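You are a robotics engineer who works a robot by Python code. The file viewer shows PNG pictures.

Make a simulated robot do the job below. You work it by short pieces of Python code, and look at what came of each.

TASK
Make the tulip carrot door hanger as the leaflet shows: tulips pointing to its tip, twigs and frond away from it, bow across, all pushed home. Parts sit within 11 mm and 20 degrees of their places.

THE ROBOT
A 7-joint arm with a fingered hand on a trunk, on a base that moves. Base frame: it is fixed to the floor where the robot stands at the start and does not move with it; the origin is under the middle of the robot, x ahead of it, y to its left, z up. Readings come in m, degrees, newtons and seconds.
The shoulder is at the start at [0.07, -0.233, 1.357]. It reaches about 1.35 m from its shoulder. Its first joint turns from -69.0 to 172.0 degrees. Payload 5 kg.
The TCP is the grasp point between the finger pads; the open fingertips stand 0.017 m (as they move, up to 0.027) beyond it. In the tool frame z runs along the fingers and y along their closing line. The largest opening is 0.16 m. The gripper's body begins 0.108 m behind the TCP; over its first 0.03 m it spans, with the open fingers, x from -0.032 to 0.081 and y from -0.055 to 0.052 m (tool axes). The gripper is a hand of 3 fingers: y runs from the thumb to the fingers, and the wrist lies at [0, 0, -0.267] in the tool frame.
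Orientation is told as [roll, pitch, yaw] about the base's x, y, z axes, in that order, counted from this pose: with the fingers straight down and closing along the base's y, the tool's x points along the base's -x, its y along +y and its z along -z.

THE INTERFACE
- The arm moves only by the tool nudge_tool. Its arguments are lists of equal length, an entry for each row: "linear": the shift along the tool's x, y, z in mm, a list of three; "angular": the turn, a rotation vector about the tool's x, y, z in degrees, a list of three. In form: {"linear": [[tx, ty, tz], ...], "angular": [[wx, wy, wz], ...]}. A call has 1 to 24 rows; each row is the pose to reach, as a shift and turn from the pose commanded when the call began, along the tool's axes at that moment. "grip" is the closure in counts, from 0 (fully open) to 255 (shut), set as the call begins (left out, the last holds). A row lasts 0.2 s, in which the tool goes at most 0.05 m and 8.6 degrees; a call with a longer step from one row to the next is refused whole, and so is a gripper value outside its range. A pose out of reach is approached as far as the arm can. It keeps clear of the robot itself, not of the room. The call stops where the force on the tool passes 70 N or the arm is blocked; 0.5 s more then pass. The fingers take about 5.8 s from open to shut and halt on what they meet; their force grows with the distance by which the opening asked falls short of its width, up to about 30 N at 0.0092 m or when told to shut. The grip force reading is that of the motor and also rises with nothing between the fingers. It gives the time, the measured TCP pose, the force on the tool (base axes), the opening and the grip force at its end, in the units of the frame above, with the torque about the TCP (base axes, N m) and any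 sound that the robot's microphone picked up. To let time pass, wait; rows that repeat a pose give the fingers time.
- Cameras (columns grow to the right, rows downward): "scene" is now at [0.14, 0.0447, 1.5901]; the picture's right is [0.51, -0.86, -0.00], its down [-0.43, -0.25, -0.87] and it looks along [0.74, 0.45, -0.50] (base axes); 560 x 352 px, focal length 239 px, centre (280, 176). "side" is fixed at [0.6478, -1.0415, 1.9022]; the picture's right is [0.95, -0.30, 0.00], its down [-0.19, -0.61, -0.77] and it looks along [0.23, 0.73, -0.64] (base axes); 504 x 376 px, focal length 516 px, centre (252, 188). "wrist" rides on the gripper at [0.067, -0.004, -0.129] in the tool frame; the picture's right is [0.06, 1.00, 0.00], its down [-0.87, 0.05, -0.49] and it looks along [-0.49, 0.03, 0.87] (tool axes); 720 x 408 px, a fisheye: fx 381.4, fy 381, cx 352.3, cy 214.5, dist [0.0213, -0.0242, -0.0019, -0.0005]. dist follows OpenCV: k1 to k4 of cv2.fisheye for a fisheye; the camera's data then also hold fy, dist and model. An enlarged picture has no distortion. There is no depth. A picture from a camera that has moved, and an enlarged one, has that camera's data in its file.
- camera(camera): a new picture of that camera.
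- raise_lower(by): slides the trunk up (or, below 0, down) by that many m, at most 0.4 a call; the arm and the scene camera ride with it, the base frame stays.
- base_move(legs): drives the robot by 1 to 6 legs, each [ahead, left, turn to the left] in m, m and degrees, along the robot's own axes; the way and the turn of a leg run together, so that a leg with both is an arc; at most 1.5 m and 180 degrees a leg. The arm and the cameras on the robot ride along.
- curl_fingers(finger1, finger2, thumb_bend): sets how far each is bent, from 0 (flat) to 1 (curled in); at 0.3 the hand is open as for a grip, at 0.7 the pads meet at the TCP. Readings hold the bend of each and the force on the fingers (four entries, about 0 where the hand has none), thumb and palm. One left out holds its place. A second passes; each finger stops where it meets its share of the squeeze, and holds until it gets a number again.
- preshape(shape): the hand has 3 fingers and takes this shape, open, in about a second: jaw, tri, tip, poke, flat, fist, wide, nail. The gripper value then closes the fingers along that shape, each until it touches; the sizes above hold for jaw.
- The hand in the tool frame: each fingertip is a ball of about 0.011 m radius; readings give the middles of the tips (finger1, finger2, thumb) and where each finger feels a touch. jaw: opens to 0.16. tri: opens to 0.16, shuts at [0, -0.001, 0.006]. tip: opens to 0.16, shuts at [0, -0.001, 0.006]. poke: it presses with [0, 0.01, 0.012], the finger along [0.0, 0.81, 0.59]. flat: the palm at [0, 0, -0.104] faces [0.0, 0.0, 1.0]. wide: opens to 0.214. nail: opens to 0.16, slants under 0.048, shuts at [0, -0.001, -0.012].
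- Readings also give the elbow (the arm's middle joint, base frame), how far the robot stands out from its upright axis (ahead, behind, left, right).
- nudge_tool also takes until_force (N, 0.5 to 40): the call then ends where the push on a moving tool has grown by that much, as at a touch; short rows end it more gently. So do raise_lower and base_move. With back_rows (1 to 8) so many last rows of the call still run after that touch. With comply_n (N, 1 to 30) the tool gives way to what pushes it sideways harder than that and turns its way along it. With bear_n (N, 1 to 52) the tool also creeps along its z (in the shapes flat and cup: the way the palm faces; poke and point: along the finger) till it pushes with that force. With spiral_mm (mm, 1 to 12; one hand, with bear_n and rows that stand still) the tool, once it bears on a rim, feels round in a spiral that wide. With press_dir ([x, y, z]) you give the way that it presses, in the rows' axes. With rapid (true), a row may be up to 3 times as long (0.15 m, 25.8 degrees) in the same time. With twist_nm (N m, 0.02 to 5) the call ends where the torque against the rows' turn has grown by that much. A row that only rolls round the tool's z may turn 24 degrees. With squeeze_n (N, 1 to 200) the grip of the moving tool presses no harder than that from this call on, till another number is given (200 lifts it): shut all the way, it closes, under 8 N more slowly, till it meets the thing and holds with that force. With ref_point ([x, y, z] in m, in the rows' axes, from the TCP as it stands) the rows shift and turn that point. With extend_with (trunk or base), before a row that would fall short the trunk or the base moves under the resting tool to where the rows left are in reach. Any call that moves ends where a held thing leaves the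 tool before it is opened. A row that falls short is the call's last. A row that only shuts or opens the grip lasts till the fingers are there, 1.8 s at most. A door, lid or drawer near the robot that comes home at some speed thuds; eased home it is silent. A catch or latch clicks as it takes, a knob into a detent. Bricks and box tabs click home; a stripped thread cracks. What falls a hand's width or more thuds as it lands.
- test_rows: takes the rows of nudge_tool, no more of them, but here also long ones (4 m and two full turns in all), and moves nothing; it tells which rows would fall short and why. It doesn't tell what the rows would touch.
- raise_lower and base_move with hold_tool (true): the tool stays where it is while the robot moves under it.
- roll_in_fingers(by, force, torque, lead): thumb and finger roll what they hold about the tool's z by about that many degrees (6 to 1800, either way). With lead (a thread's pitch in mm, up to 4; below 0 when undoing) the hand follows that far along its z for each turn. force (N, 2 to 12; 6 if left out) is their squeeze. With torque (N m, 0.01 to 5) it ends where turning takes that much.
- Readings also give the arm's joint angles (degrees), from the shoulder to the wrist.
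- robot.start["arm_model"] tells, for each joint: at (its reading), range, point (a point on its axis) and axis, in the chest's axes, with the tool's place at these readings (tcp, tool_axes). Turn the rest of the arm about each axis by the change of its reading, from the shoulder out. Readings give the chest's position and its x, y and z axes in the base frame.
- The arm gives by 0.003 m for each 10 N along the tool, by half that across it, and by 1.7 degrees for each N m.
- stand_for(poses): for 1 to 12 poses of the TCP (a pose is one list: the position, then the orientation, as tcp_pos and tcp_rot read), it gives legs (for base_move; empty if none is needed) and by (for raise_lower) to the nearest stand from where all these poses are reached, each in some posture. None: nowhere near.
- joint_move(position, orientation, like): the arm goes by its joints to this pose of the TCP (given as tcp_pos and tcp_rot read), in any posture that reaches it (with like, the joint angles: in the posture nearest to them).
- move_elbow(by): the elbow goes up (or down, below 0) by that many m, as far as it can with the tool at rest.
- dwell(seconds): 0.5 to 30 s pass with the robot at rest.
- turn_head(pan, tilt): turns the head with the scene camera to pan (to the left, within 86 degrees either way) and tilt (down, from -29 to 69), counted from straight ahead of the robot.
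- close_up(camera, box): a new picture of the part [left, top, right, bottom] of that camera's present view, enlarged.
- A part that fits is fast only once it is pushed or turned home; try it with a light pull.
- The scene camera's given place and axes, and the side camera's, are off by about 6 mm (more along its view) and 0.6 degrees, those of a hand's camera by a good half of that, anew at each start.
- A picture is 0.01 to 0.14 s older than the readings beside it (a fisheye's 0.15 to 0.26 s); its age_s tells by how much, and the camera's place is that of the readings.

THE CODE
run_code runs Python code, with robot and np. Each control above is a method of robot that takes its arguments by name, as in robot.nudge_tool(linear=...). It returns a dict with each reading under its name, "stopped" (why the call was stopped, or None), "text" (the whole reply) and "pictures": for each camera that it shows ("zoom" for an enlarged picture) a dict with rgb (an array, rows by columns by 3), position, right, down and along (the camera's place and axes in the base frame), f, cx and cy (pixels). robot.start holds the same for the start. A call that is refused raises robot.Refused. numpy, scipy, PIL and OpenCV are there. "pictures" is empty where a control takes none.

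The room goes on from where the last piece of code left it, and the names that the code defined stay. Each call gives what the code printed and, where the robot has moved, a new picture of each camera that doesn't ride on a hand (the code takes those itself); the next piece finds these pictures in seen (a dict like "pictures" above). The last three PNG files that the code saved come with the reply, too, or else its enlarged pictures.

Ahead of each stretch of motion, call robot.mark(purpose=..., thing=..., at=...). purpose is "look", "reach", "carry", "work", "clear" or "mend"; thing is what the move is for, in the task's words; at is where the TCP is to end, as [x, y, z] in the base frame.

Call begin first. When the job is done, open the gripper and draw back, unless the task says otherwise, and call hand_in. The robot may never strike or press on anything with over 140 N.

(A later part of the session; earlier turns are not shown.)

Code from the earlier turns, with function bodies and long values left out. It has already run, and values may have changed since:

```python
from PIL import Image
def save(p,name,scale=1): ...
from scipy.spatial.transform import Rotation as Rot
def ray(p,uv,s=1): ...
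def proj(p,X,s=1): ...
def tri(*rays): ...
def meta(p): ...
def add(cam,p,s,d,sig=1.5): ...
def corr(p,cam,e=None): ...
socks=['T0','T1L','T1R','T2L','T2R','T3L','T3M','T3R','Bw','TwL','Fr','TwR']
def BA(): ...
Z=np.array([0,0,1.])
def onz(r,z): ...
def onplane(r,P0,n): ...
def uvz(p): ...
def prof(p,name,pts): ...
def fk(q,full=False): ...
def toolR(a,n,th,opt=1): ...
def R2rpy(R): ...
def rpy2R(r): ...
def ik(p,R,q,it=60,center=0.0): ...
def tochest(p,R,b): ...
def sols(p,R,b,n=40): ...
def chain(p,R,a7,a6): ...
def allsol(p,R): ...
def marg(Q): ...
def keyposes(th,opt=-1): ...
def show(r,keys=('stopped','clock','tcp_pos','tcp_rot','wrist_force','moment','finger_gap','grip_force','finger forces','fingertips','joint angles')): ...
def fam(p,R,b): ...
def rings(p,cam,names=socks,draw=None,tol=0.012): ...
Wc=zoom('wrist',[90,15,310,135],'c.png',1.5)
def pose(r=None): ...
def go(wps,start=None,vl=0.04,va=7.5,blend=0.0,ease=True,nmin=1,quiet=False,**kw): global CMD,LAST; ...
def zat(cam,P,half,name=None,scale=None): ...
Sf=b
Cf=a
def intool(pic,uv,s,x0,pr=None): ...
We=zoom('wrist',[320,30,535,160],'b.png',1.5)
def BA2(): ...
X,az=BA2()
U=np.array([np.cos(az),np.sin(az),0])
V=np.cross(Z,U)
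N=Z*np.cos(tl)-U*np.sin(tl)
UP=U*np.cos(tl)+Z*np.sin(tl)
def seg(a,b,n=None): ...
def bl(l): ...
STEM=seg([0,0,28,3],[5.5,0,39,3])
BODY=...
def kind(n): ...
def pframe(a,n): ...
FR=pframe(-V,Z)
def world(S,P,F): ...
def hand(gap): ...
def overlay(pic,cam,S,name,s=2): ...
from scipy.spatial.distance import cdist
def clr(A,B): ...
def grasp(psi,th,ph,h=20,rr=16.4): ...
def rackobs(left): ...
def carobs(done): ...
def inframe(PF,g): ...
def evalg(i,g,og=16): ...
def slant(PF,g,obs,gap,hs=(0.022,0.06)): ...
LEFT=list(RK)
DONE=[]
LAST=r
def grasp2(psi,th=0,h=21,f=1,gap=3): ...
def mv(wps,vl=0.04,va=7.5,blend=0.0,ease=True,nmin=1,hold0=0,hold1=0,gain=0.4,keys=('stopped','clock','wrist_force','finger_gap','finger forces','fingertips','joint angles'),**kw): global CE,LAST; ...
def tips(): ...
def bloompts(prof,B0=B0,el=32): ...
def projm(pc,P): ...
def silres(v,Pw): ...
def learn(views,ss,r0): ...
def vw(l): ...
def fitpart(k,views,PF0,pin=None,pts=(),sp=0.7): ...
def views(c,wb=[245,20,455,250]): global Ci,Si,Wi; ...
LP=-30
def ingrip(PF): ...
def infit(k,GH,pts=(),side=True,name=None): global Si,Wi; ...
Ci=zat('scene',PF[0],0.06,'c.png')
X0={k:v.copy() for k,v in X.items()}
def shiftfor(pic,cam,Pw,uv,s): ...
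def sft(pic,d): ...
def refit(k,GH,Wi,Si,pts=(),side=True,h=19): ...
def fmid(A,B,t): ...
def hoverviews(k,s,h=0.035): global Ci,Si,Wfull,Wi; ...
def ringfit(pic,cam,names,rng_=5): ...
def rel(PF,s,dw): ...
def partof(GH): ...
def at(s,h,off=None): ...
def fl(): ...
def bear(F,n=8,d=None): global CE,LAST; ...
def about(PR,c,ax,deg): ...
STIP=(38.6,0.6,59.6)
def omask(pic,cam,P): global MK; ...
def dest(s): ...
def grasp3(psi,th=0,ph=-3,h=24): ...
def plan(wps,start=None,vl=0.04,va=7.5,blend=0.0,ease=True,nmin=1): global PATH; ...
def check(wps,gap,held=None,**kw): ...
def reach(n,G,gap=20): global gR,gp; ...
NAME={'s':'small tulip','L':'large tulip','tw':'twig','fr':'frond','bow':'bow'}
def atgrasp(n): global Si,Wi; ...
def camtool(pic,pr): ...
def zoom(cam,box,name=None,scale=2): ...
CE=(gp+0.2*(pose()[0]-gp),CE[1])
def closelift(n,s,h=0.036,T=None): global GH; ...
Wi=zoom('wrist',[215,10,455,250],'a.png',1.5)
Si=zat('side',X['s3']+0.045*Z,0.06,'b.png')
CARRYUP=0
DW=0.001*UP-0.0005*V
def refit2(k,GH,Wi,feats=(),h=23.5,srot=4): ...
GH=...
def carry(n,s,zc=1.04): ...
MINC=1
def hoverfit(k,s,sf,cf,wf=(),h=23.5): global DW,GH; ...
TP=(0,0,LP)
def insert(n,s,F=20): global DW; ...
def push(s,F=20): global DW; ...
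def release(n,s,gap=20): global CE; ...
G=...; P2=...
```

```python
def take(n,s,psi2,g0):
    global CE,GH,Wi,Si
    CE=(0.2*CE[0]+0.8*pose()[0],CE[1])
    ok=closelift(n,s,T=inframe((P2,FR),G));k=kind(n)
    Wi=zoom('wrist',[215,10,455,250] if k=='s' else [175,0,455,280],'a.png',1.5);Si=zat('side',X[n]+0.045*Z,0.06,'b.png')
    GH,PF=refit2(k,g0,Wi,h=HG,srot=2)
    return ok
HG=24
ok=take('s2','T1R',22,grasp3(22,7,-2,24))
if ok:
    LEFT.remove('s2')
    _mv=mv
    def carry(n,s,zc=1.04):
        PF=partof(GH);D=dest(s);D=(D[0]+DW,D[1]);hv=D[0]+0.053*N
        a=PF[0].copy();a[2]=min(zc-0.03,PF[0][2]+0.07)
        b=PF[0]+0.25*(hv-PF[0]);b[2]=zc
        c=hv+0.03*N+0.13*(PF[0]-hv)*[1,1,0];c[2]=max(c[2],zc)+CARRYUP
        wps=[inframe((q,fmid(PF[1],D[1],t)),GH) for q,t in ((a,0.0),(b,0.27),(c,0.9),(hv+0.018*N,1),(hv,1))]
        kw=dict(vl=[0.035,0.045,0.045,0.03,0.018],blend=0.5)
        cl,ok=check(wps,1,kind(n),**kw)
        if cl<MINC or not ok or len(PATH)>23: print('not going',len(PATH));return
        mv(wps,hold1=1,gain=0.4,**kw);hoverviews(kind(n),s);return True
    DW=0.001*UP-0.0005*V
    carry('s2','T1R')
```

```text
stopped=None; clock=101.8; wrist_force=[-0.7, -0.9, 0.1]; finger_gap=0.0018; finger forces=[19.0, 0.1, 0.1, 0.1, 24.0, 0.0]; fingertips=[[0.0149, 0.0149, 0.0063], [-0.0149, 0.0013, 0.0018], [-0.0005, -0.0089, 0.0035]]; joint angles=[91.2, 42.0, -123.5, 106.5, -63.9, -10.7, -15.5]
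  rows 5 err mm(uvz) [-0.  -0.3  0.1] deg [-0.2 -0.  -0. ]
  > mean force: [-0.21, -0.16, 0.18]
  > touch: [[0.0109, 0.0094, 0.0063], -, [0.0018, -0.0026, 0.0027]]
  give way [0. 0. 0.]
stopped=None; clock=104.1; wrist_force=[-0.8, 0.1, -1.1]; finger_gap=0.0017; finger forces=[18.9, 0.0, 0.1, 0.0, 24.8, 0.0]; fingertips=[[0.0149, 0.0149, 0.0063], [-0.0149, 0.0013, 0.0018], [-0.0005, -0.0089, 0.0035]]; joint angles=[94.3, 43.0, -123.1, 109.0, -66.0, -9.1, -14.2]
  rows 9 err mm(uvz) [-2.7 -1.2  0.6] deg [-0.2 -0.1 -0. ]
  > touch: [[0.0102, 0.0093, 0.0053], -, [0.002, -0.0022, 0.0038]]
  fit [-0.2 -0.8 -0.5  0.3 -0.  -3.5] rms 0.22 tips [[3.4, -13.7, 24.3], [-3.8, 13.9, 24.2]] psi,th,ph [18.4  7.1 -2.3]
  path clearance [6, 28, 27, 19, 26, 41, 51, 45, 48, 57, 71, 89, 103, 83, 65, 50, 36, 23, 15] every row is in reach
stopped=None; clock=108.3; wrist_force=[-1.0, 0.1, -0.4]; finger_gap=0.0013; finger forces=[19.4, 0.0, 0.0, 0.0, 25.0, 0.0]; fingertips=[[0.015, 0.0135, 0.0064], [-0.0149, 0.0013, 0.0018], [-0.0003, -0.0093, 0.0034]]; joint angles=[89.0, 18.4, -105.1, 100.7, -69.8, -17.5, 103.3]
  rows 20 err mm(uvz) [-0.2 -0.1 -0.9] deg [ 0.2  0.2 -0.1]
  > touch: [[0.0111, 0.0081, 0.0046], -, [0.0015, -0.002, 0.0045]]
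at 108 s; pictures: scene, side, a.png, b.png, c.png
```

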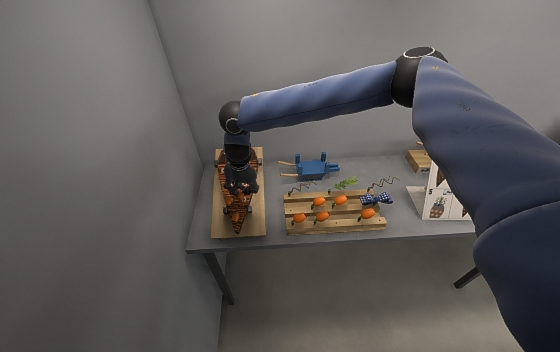

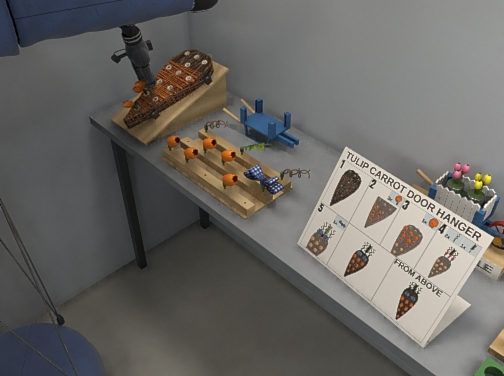

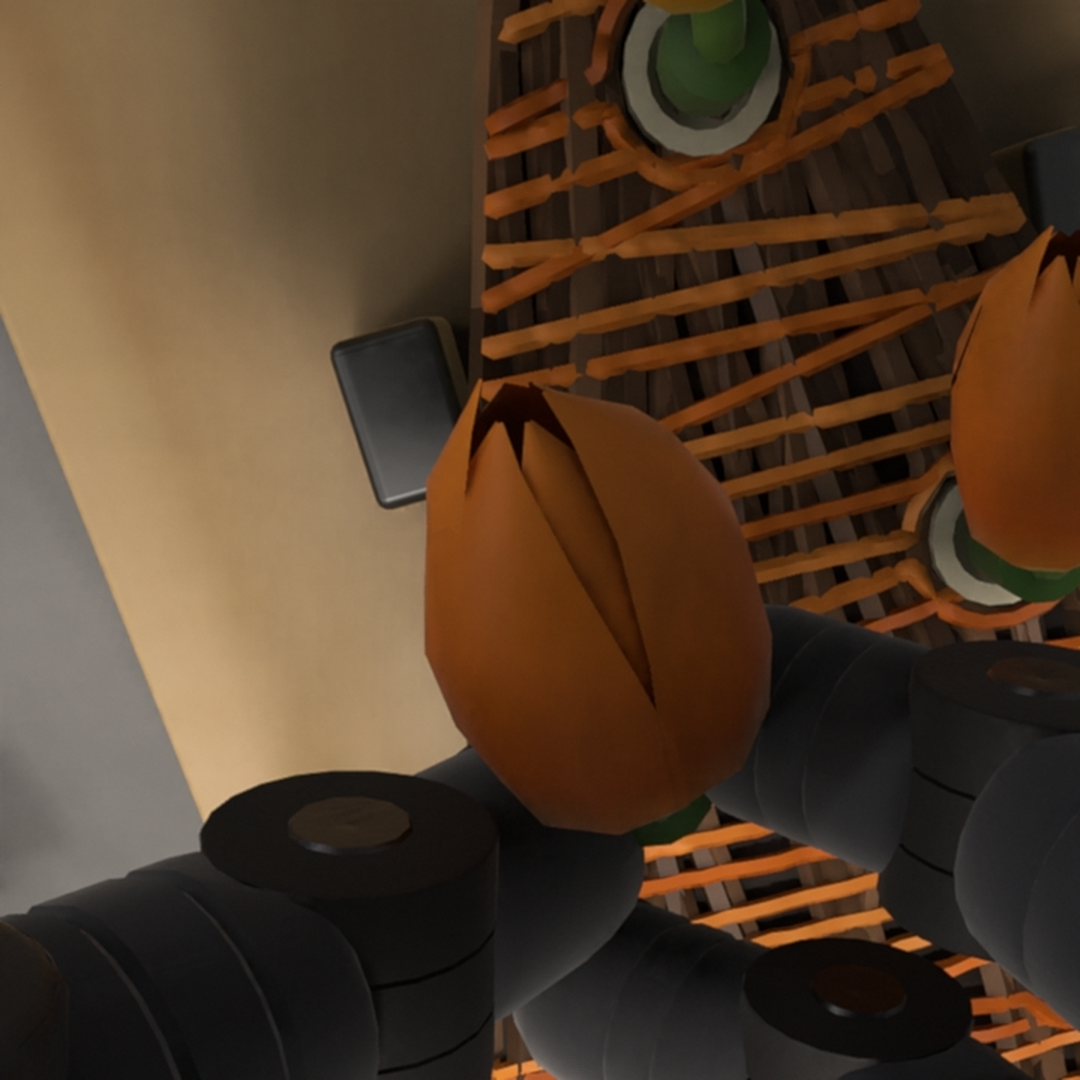

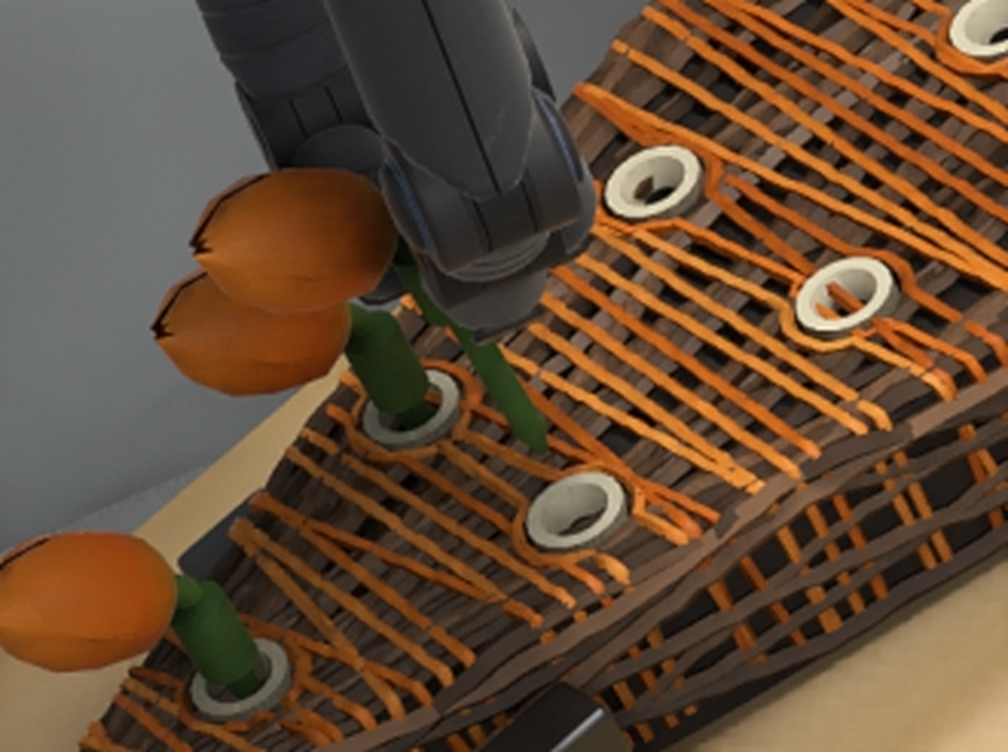

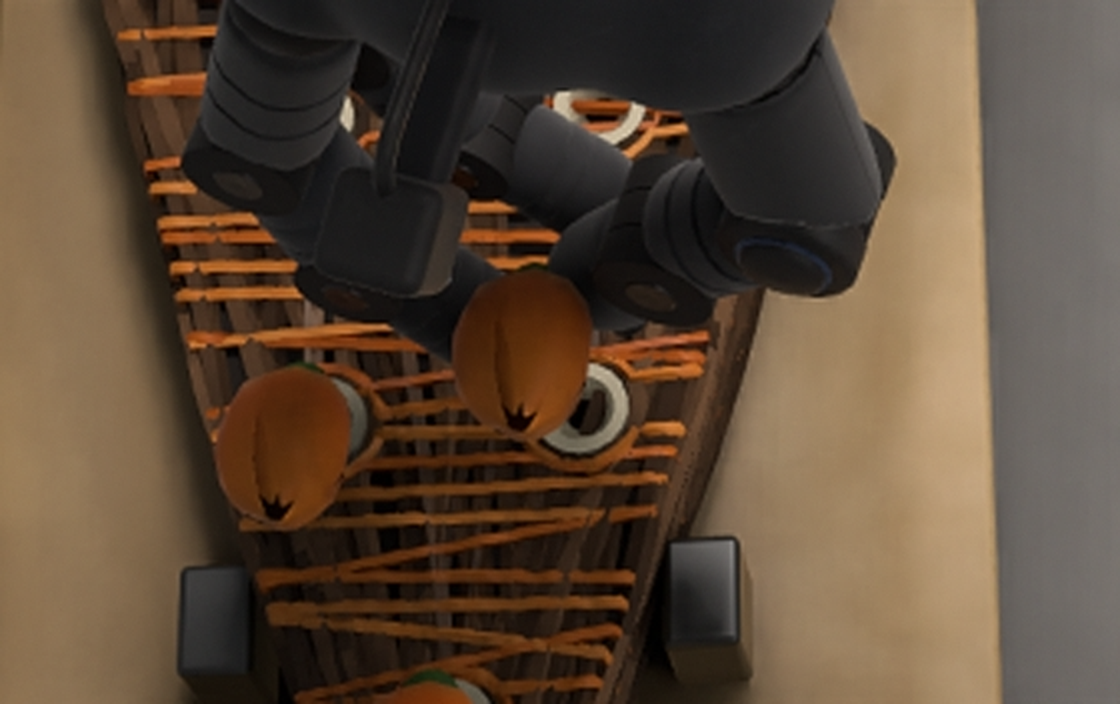

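```python
PF=hoverfit('s','T1R',[((542,452),TP),((484,352),'peg'),((200,247),STIP)],[((519,418),STIP)],h=24)
YAW=0
def at(s,h,off=None): D=dest(s);return inframe((D[0]+(DW if off is None else off)+h*N,D[1]@Rot.from_euler('z',YAW,degrees=True).as_matrix()),GH)
def inclear(s):
    ob=carobs(DONE)+np.append(DW*1000,0)
    a=[round(clr(world(hand(3),*at(s,h)),ob),1) for h in (0.05,0.04,0.03,0.02,0.01,0)];b=round(clr(world(hand(18),*at(s,0)),ob),1)
    print('  yaw',YAW,'clear on the way down',np.array(a).tolist(),'opened',b);return min(a+[b])
for YAW in (0,-3): c_=inclear('T1R')
if c_>1.5: print(insert('s2','T1R'));hoverviews('s','T1R',0.02)
```

```text
ring wrist ['T0', 'T1L', 'T1R', 'T2L', 'T2R', 'T3L', 'T3M', 'T3R', 'Bw', 'TwL', 'Fr', 'TwR'] up,v -4.0 0.5 peak 3.2
  ring scene ['T0', 'T1L', 'T1R', 'T2L', 'T2R', 'T3L', 'T3M', 'T3R', 'Bw', 'TwL', 'Fr', 'TwR'] up,v 0.0 0.5 peak 3.7
  fit [-0.2  0.3 -0.9 -1.5  0.4 -0.   3.   0.3  1.6  4.5  0.2  0.8] rms 0.57 tips [[4.1, -12.7, 24.8], [-3.3, 13.9, 25.6]] psi,th,ph [18.6  7.  -0.7]
  point off socket (up,v,n) [ 4.7 -0.  13.3] rot [-1.4  0.1  0.1]
   seen minus fit side (0, 0, -30) [-3.9  1.8  0.6]
   seen minus fit side (38.6, 0.6, 59.6) [-4.1  1.6  0.3]
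   seen minus fit scene (38.6, 0.6, 59.6) [-3.4  1.2 -1. ]
  yaw 0 clear on the way down [27.2, 21.1, 15.5, 10.7, 8.1, 6.5] opened 4.3
  yaw -3 clear on the way down [27.5, 21.6, 16.2, 11.8, 9.2, 7.9] opened 6.0
stopped=None; clock=111.0; wrist_force=[1.0, 0.4, 1.5]; finger_gap=0.0013; finger forces=[20.4, 0.1, 0.0, 0.0, 26.2, 0.1]; fingertips=[[0.015, 0.0135, 0.0064], [-0.0149, 0.0013, 0.0018], [-0.0003, -0.0093, 0.0034]]; joint angles=[86.7, 17.1, -106.5, 96.9, -68.2, -19.0, 104.3]
  rows 11 err mm(uvz) [ 3.5 -0.2  1.6] deg [-0.1 -0.1  0.1]
  > touch: [[0.011, 0.008, 0.005], -, [0.0021, -0.0019, 0.0037]]
  force up,v,n [ 1.5 -0.1  1. ] mean [ 1.5 -0.1  1. ] moment [0.03, 0.0, -0.04]
  point off socket (up,v,n) [  3.9  -0.1 -29.7] rot [-0.   0.1 -3.1]
stopped=stopped in row 9: the force on the tool changed by as much as was asked; the commanded pose now lies on the row's line, as far along as the tool got; clock=113.6; wrist_force=[2.0, -1.2, 4.9]; finger_gap=0.0027; finger forces=[19.2, 0.0, 0.0, 0.0, 30.9, 0.1]; fingertips=[[0.0147, 0.0144, 0.0056], [-0.0149, 0.0013, 0.0018], [0.0005, -0.0076, 0.0028]]; joint angles=[85.8, 17.4, -106.4, 95.8, -67.3, -19.2, 102.9]
  rows 9 err mm(uvz) [ 1.2 -1.1  9.9] deg [-0.4  0.   0.2]
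  > touch: [[0.0103, 0.0087, 0.0048], -, [0.0025, -0.0011, 0.003]]
  > heard: snap
  > stopped in row 9: the force on the tool changed by as much as was asked; the commanded pose now lies on the row's line, as far along as the tool got
  force up,v,n [ 2.9 -2.   4.2] mean [ 2.9 -2.   4.2] moment [0.03, 0.02, 0.01]
  point off socket (up,v,n) [  4.7  -0.7 -40.1] rot [-0.3  0.1 -3.3]
True
at 114 s; pictures: scene, side, a.png, b.png, c.png
```

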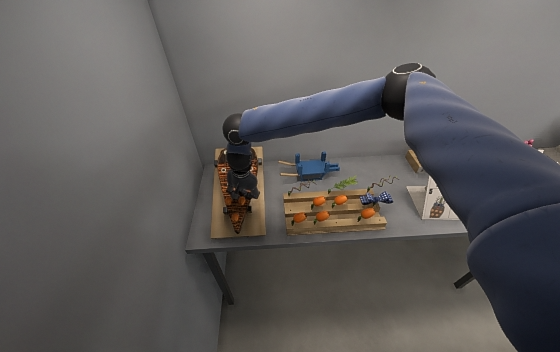

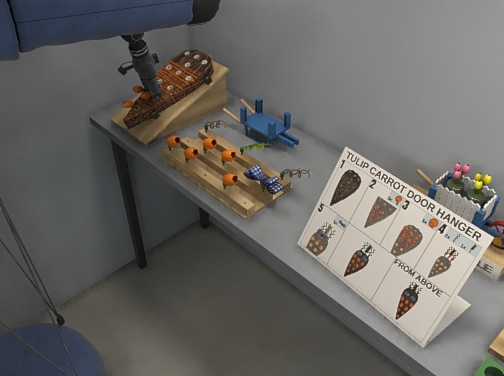

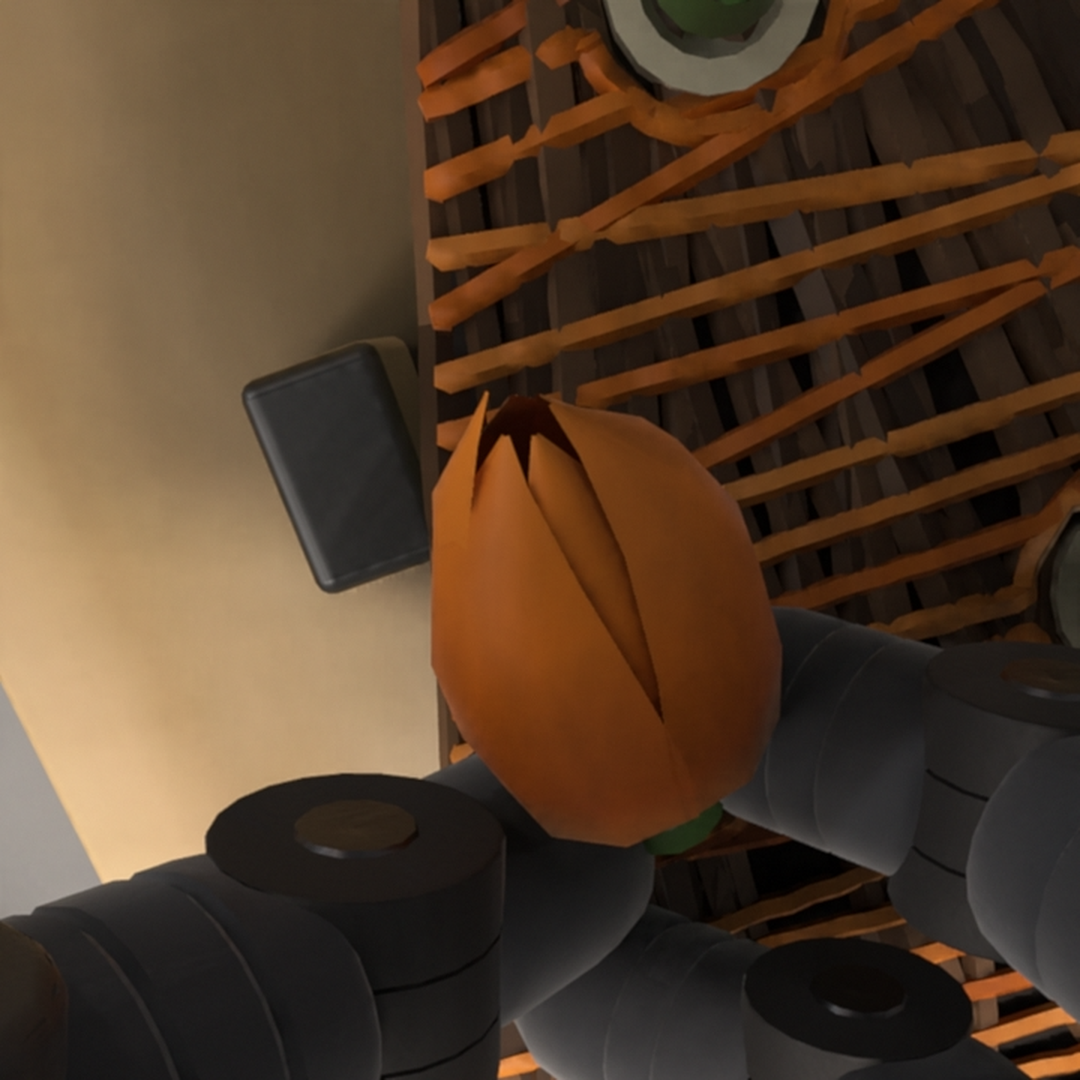

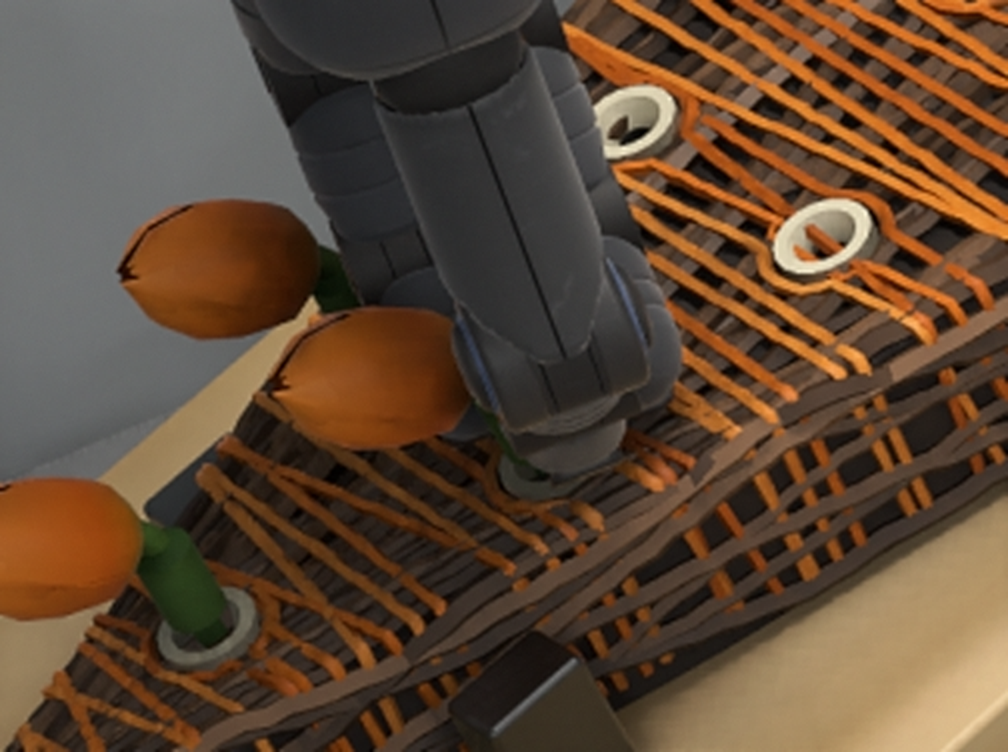

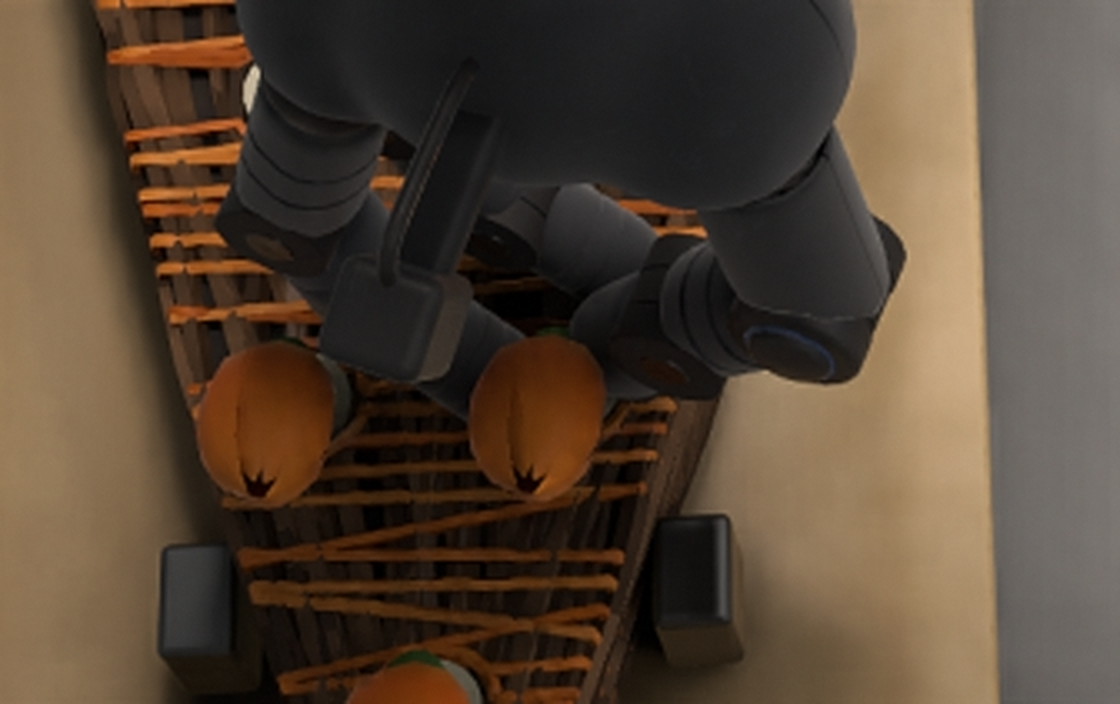

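```python
DW=0.001*UP-0.0005*V
print(release('s2','T1R',18))
def poly(pts,n=8): return np.vstack([np.linspace(a,b,n,endpoint=False) for a,b in zip(pts,pts[1:])]+[pts[-1:]])
cw,cc=corr(Wc,'wrist'),corr(Cf,'scene');TW=[]
for top,sidep in (([(945,770),(920,752),(885,800),(835,775),(800,717),(745,785),(715,770),(665,706),(603,774),(575,760),(542,716)],[(632,337),(648,340),(668,296),(690,294),(748,328),(762,266),(785,260),(848,294),(862,232),(885,222),(937,257)]),
                  ([(895,805),(860,772),(825,765),(772,823),(705,782),(646,838)],[(668,296),(690,293),(735,305),(755,248),(775,241),(828,251),(848,230),(851,200)])):
    sp=poly(np.array(sidep,float),20)
    for uv in poly(np.array(top,float),3):
        zs=X0['twA'][2]+np.arange(0.02,0.12,0.001);Ps=np.array([onz(ray(cw,uv,1.5),z) for z in zs])
        d=cdist((projm(cc,Ps)[0]+0.5)*2-0.5,sp).min(1);q=(Ps-X0['twA'])@FR*1000
        d+=0.25*np.maximum(abs(q[:,2]-28-0.55*q[:,0])-8,0);TW.append([*q[d.argmin()],3.])
TW=np.array(TW);print(np.round(TW[::3,:3]).tolist())
overlay(Sf,'side',[world(TW,X0['twA'],FR)],'a.png')
BL=BODY['L'][len(STEM):]
for h in (22,24):
  for th,ph in ((0,0),(0,-3),(6,1),(8,-2),(15,6)): print('own',h,th,ph,[round(float(clr(world(hand(1),*grasp3(ps,th,ph,h)[:2]),BL)),1) for ps in (0,10,15,20,25,30,35)])
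```

```text
slant [[-31.0, -13.0, 22.0], [-31.0, -13.0, 60.0]] clear [1.9, 4.3, 23.9]
stopped=None; clock=117.7; wrist_force=[-0.3, 0.1, -0.8]; finger_gap=0.0181; finger forces=[0.1, 0.1, 0.0, 0.0, 0.0, 0.0]; fingertips=[[0.0151, 0.0203, 0.006], [-0.0145, 0.0191, 0.0068], [0.0007, -0.0221, 0.005]]; joint angles=[90.6, 16.6, -103.9, 96.9, -71.6, -14.8, 105.4]
  rows 8 err mm(uvz) [ 0.1 -0.1  0.1] deg [ 0.3 -0.  -0. ]
True
[[3.0, -1.0, 30.0], [9.0, -10.0, 45.0], [20.0, 8.0, 43.0], [40.0, 5.0, 33.0], [44.0, -19.0, 58.0], [60.0, 3.0, 66.0], [73.0, 2.0, 56.0], [81.0, -20.0, 74.0], [95.0, -1.0, 88.0], [109.0, -0.0, 75.0], [114.0, -14.0, 83.0], [23.0, 0.0, 52.0], [35.0, -3.0, 51.0], [48.0, 9.0, 59.0], [64.0, 6.0, 71.0], [86.0, 18.0, 65.0]]
own 22 0 0 [0.5, 2.5, 3.4, 4.1, 3.6, 2.2, 0.7]
own 22 0 -3 [-0.2, 1.7, 2.7, 3.6, 4.4, 3.1, 1.6]
own 22 6 1 [0.4, 2.2, 3.0, 3.8, 4.6, 3.3, 1.9]
own 22 8 -2 [-0.3, 1.6, 2.4, 3.2, 3.9, 4.5, 3.1]
own 22 15 6 [0.8, 2.3, 2.9, 3.5, 4.1, 4.4, 3.1]
own 24 0 0 [-0.9, 1.1, 1.9, 2.7, 2.9, 1.5, -0.0]
own 24 0 -3 [-1.6, 0.5, 1.4, 2.2, 3.0, 2.3, 0.8]
own 24 6 1 [-0.9, 0.8, 1.6, 2.4, 3.0, 2.6, 1.1]
own 24 8 -2 [-1.7, 0.1, 0.9, 1.8, 2.5, 3.2, 2.3]
own 24 15 6 [-0.8, 0.6, 1.3, 1.9, 2.5, 3.2, 2.3]
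at 118 s; pictures: scene, side, c.png, a.png
```

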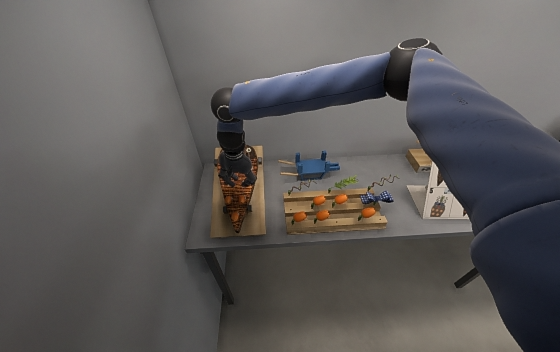

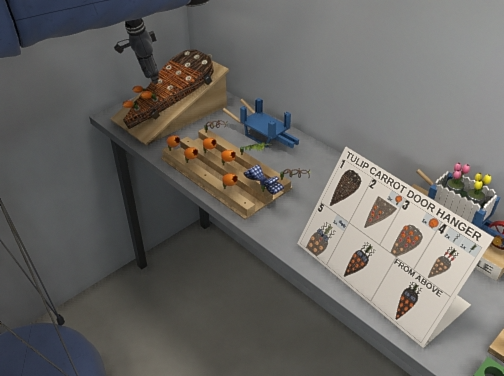

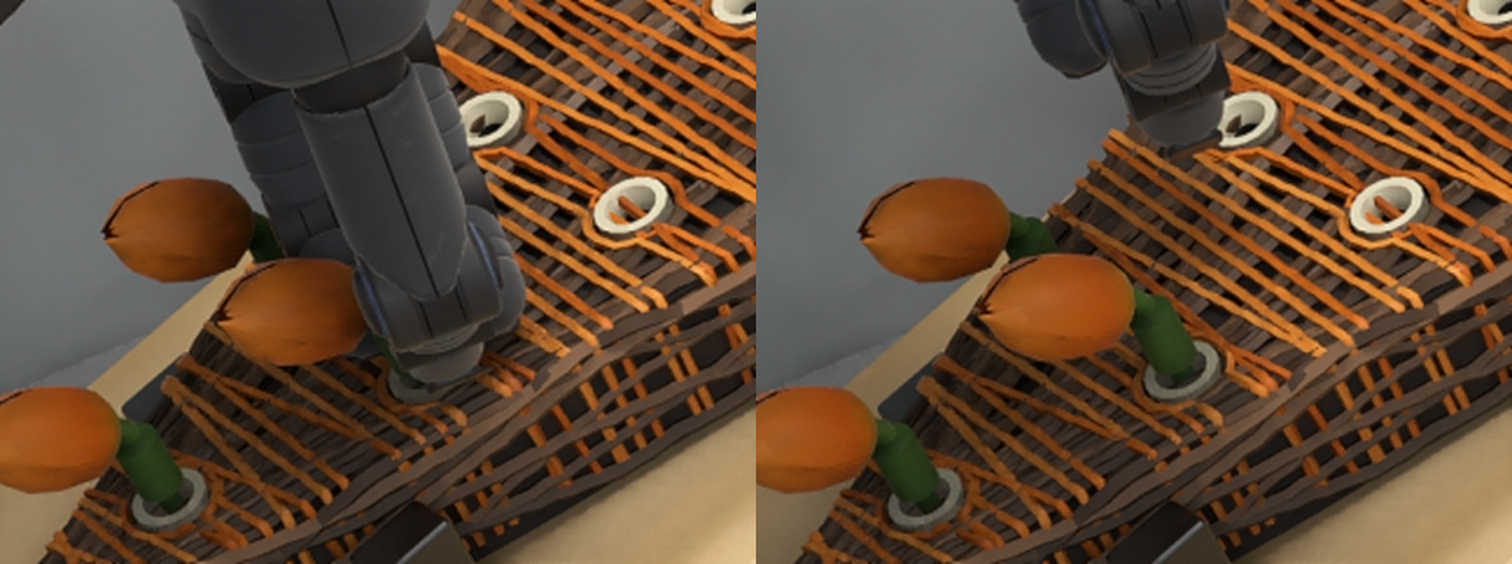

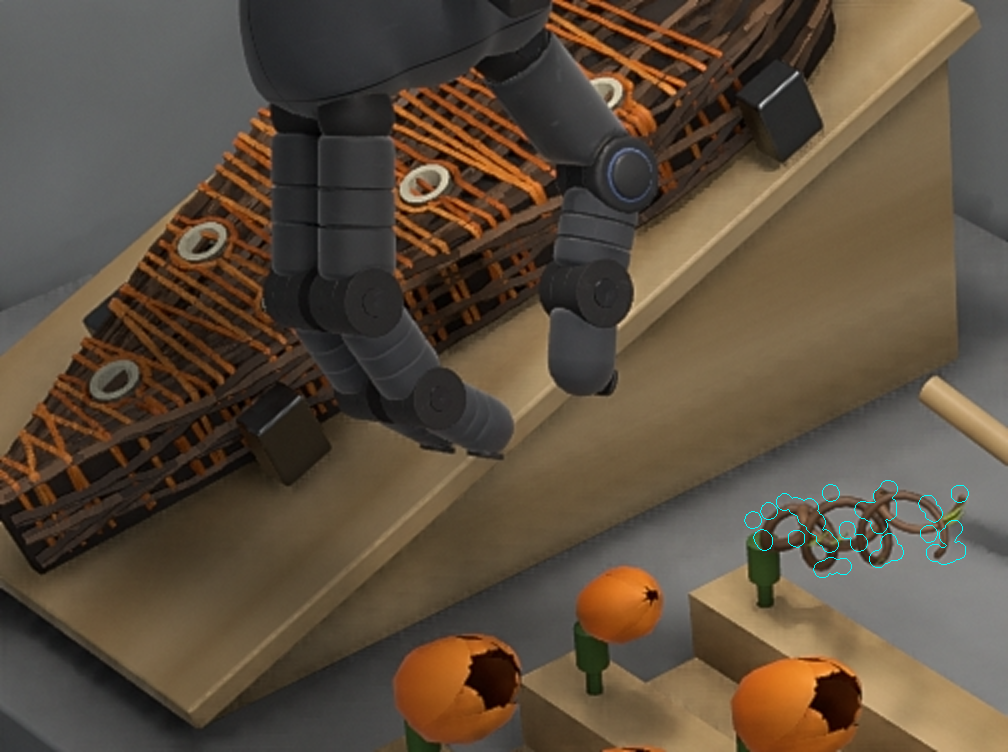

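```python
BODY['tw']=np.vstack([TW,seg([0,0,28,3],[12,0,35,6]),seg([12,0,35,6],[30,0,44,10]),seg([30,0,44,10],[105,0,82,12])])
def evalL(n,s,left,done,ps,th,ph,h=23.5,og=16,roll=12):
    g=grasp3(ps,th,ph,h);g2=grasp3(ps+roll,th+1,ph-3,h);B=BL if n[0]=='L' else BODY[kind(n)][BODY[kind(n)][:,0]>7]
    own=min(clr(world(hand(6),*g[:2]),B),clr(world(hand(1),*g2[:2]),B));ro=rackobs(left);p,R=inframe((X[n],FR),g)
    rk=min([clr(world(hand(og),p,R),ro)]+[clr(world(hand(1),p+z*Z,R),ro) for z in (0.012,0.024,0.036)])
    ca=clr(world(hand(og),*inframe(dest(s),g2)),carobs(done))
    return np.round([own,rk,ca],1)
SEQ2=[('L1','T2L'),('L3','T2R'),('L2','T3L'),('L4','T3M'),('L5','T3R')]
for i,(n,s) in enumerate(SEQ2):
    left=[a for a in LEFT if a not in [b for b,_ in SEQ2[:i+1]]];done=DONE+SEQ2[:i]
    if n=='L3':
        ev={(a,b,c):evalL(n,s,left,done,a,b,c) for a in (-15,-10,0,10,20,25,30,35) for b in (-10,0,10,20,30) for c in (-5,0,5,10,15,20) if -9<c-0.62*b<8}
        print(n,' '.join(f"{k}:{ev[k].tolist()}" for k in sorted(ev,key=lambda k:-min(ev[k][0]+2,ev[k][1]))[:16]))
    else: print(n,s,' '.join(f"{k}:{evalL(n,s,left,done,*k).tolist()}" for k in ((12,0,0),(15,0,0),(12,6,1),(15,6,0),(18,8,0))))
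```

```text
L1 T2L (12, 0, 0):[3.1, 68.6, 45.0] (15, 0, 0):[3.6, 69.1, 42.1] (12, 6, 1):[2.8, 68.5, 47.4] (15, 6, 0):[3.1, 69.2, 44.8] (18, 8, 0):[3.3, 69.0, 43.2]
L3 (10, 20, 20):[2.6, 5.6, 9.2] (10, 30, 20):[1.4, 8.4, 10.6] (10, 30, 15):[1.2, 3.8, 12.7] (0, 20, 10):[0.7, 4.1, 6.0] (20, 30, 20):[2.7, 2.3, 15.2] (0, 30, 15):[-0.1, 4.0, 7.5] (20, 20, 20):[3.5, 1.3, 14.0] (30, 10, 10):[-0.7, 2.3, 21.1] (10, 20, 15):[2.3, 1.2, 11.4] (10, 30, 10):[1.0, 1.2, 14.8] (0, 20, 5):[0.3, 0.9, 7.7] (-10, 20, 5):[-1.4, 1.7, 2.0] (0, 30, 10):[-0.4, 0.4, 9.1] (-10, 30, 10):[-1.7, 0.8, 2.8] (0, 30, 20):[0.2, 0.2, 5.9] (-10, 10, 0):[-1.8, 0.6, 1.2]
L2 T3L (12, 0, 0):[3.1, 58.7, 44.5] (15, 0, 0):[3.6, 59.7, 42.6] (12, 6, 1):[2.8, 57.5, 46.0] (15, 6, 0):[3.1, 57.2, 43.9] (18, 8, 0):[3.3, 57.1, 42.4]
L4 T3M (12, 0, 0):[3.1, 17.6, 5.6] (15, 0, 0):[3.6, 16.0, 7.5] (12, 6, 1):[2.8, 20.6, 8.1] (15, 6, 0):[3.1, 17.7, 10.1] (18, 8, 0):[3.3, 16.4, 12.6]
L5 T3R (12, 0, 0):[3.1, 12.7, 5.6] (15, 0, 0):[3.6, 11.1, 7.5] (12, 6, 1):[2.8, 15.6, 8.1] (15, 6, 0):[3.1, 12.7, 10.1] (18, 8, 0):[3.3, 11.4, 12.6]
at 118 s; pictures: none, as the robot has not moved
```

```python
BIAS=0.0024*U-0.0007*V-0.0016*Z
_reach=reach
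def reach(n,G,gap=20):
    global CE
    old=CE;CE=(CE[0]-BIAS,CE[1]);ok=_reach(n,G,gap)
    if not ok: CE=old
    return ok
def look(n):
    global P2
    P2=atgrasp(n);overlay(Wi,'wrist',tips()+[world(np.array([[0,0,23.5,6]]),P2,FR)],'a.png',1.5);d=uvz(inframe((P2,FR),G)[0]-pose()[0])*1000;print('to go',d);return np.linalg.norm(d)
HG=23.5;G=grasp3(13,3,0,HG)
if reach('L1',G,18): look('L1')
```

```text
slant [[-13.0, -13.0, 22.0], [-13.0, -13.0, 60.0]] clear [2.6, 4.1, 7.8]
  path clearance [36, 35, 34, 36, 43, 47, 48, 54, 62, 74, 87, 88, 74, 51, 23, 10, 7, 5, 5, 3] every row is in reach
stopped=None; clock=122.2; wrist_force=[-1.2, 0.7, -0.6]; finger_gap=0.0181; finger forces=[0.0, 0.1, 0.0, 0.0, 0.0, 0.0]; fingertips=[[0.0151, 0.0203, 0.006], [-0.0145, 0.0191, 0.0068], [0.0007, -0.0221, 0.005]]; joint angles=[90.5, 27.0, -120.9, 103.2, -63.3, -6.5, 2.5]
  rows 20 err mm(uvz) [ 2.  -0.8  0.4] deg [0.1 0.2 0.1]
  part offset u,v [0.9 1.8] rms 0.8654893477860255
to go [-1.0727  2.5834 -0.4389]
at 122 s; pictures: scene, side, b.png, a.png
```

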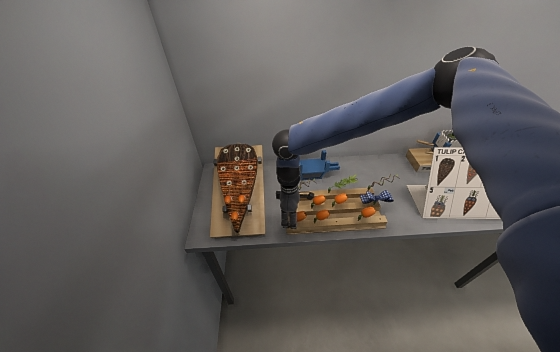

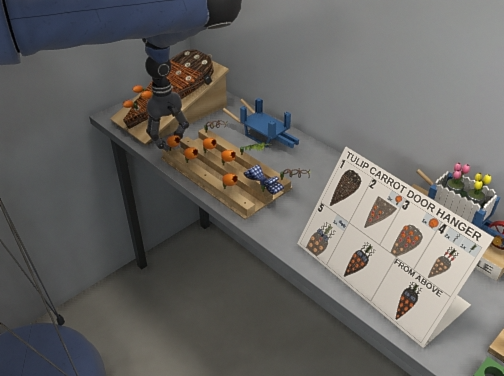

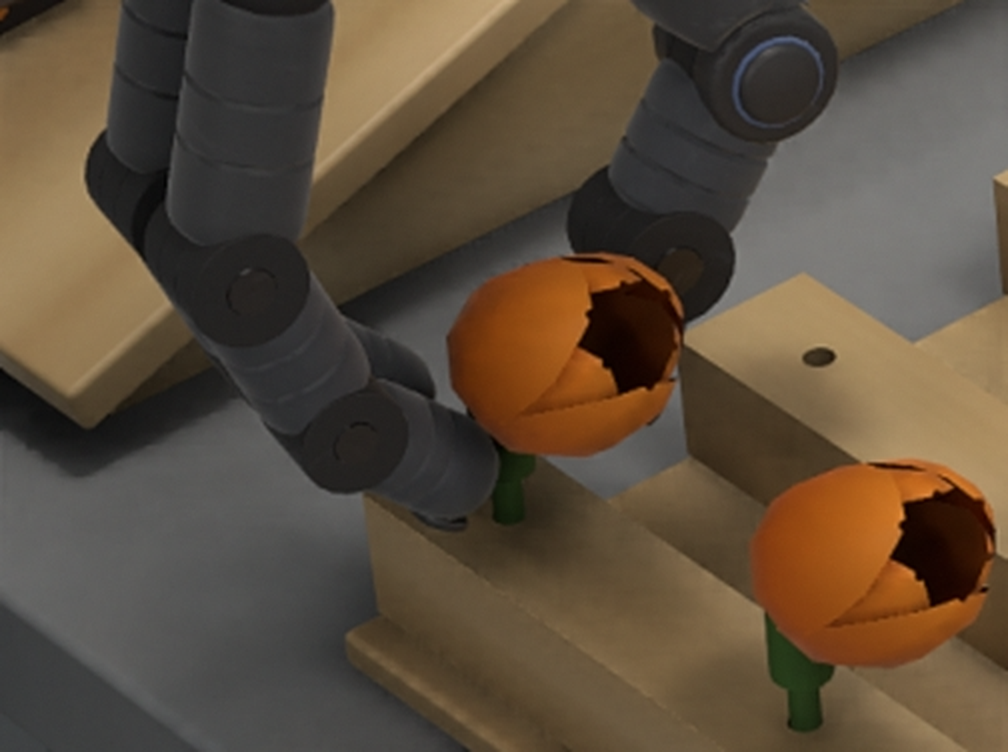

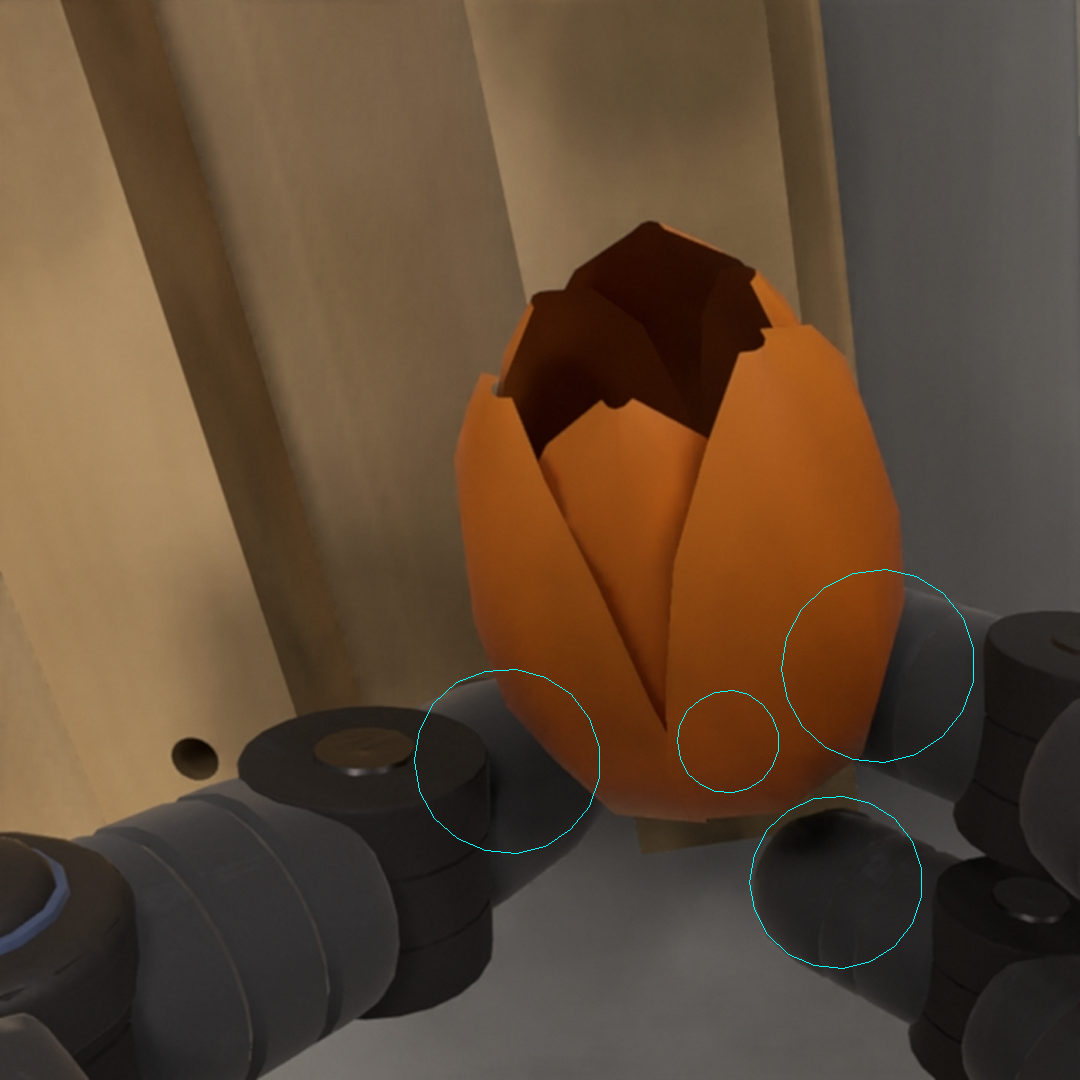

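```python
dh=onz(ray(corr(Wi,'wrist'),(195,758),1.5),X['s1'][2])-X['s1'];print('hole offset',uvz(dh)*1000)
de=np.mean([onz(ray(corr(We,'wrist'),uv,1.5),X[n][2]+z)-X[n]-z*Z for n,uv,z in (('L3',(193,129),0),('L2',(704,166),0),('s1',(159,747),0.028))],0);print(uvz(de)*1000)
S_=sft(Si,shiftfor(Si,'side',X['s1'],(818,357),2))
LK={}
for k,(a,b,c_) in {'notch':((666,730),(806,607),None),'mid':((616,407),(884,343),(650,280)),'left':((497,392),(791,332),None),'right':((762,345),(973,333),(590,311)),'bot':((650,222),(857,292),(632,392))}.items():
    q,e=tri(ray(corr(sft(Wi,-dh),'wrist'),a,1.5),ray(corr(sft(We,-de),'wrist'),b,1.5));LK[k]=tuple((q-X['L1'])@FR*1000);print(k,np.round(LK[k],1),e,proj(corr(S_,'side'),q,2).round())
P2=X['L1']+0.5*dh+0.5*(P2-X['L1'])*0.6
ok=take('L1','T2L',25,grasp3(25,4,-2,HG));print(ok)
```

```text
hole offset [0.5014 1.3169 0.    ]
[-1.0969  0.4362  0.    ]
notch [18.3  3.4 66.7] [0.1, 0.1] [545. 255.]
mid [44.1  2.  75.1] [0.2, 0.2] [620. 278.]
left [45.9 10.2 70.4] [0.2, 0.2] [665. 286.]
right [46.1 -8.  73.8] [0.2, 0.2] [584. 310.]
bot [54.6 -1.5 57.8] [0.3, 0.3] [650. 388.]
stopped=None; clock=123.6; wrist_force=[-0.3, 0.1, 0.2]; finger_gap=0.0019; finger forces=[9.8, 0.0, 0.0, 0.1, 11.1, 0.0]; fingertips=[[0.0154, 0.0144, 0.006], [-0.0156, 0.002, 0.0031], [-0.0007, -0.0101, 0.0042]]; joint angles=[90.5, 26.8, -120.8, 103.3, -63.4, -6.5, 2.8]
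  rows 5 err mm(uvz) [-1.4  0.1  0.3] deg [0.1 0.2 0.1]
  > mean force: [-0.42, -0.2, 0.05]
  > touch: [[0.0111, 0.0069, 0.0064], -, [0.0033, -0.0035, 0.0044]]
  give way [0. 0. 0.]
stopped=None; clock=125.8; wrist_force=[0.0, 0.0, -0.4]; finger_gap=0.002; finger forces=[9.3, 0.0, 0.2, 0.1, 10.9, 0.0]; fingertips=[[0.0154, 0.0144, 0.006], [-0.0156, 0.002, 0.0031], [-0.0007, -0.0101, 0.0042]]; joint angles=[92.8, 27.4, -119.8, 105.4, -65.0, -5.1, 4.1]
  rows 9 err mm(uvz) [-2.1  1.  -0.2] deg [ 0.1  0.2 -0. ]
  > touch: [[0.0108, 0.0071, 0.0063], -, [0.0027, -0.0029, 0.0041]]
  fit [-0.1 -0.2 -1.7  0.1 -0.5 -5.3] rms 0.4 tips [[3.6, -14.0, 24.8], [-3.3, 14.5, 24.7]] psi,th,ph [19.7  3.5 -2.2]
True
at 126 s; pictures: scene, side, a.png, b.png
```

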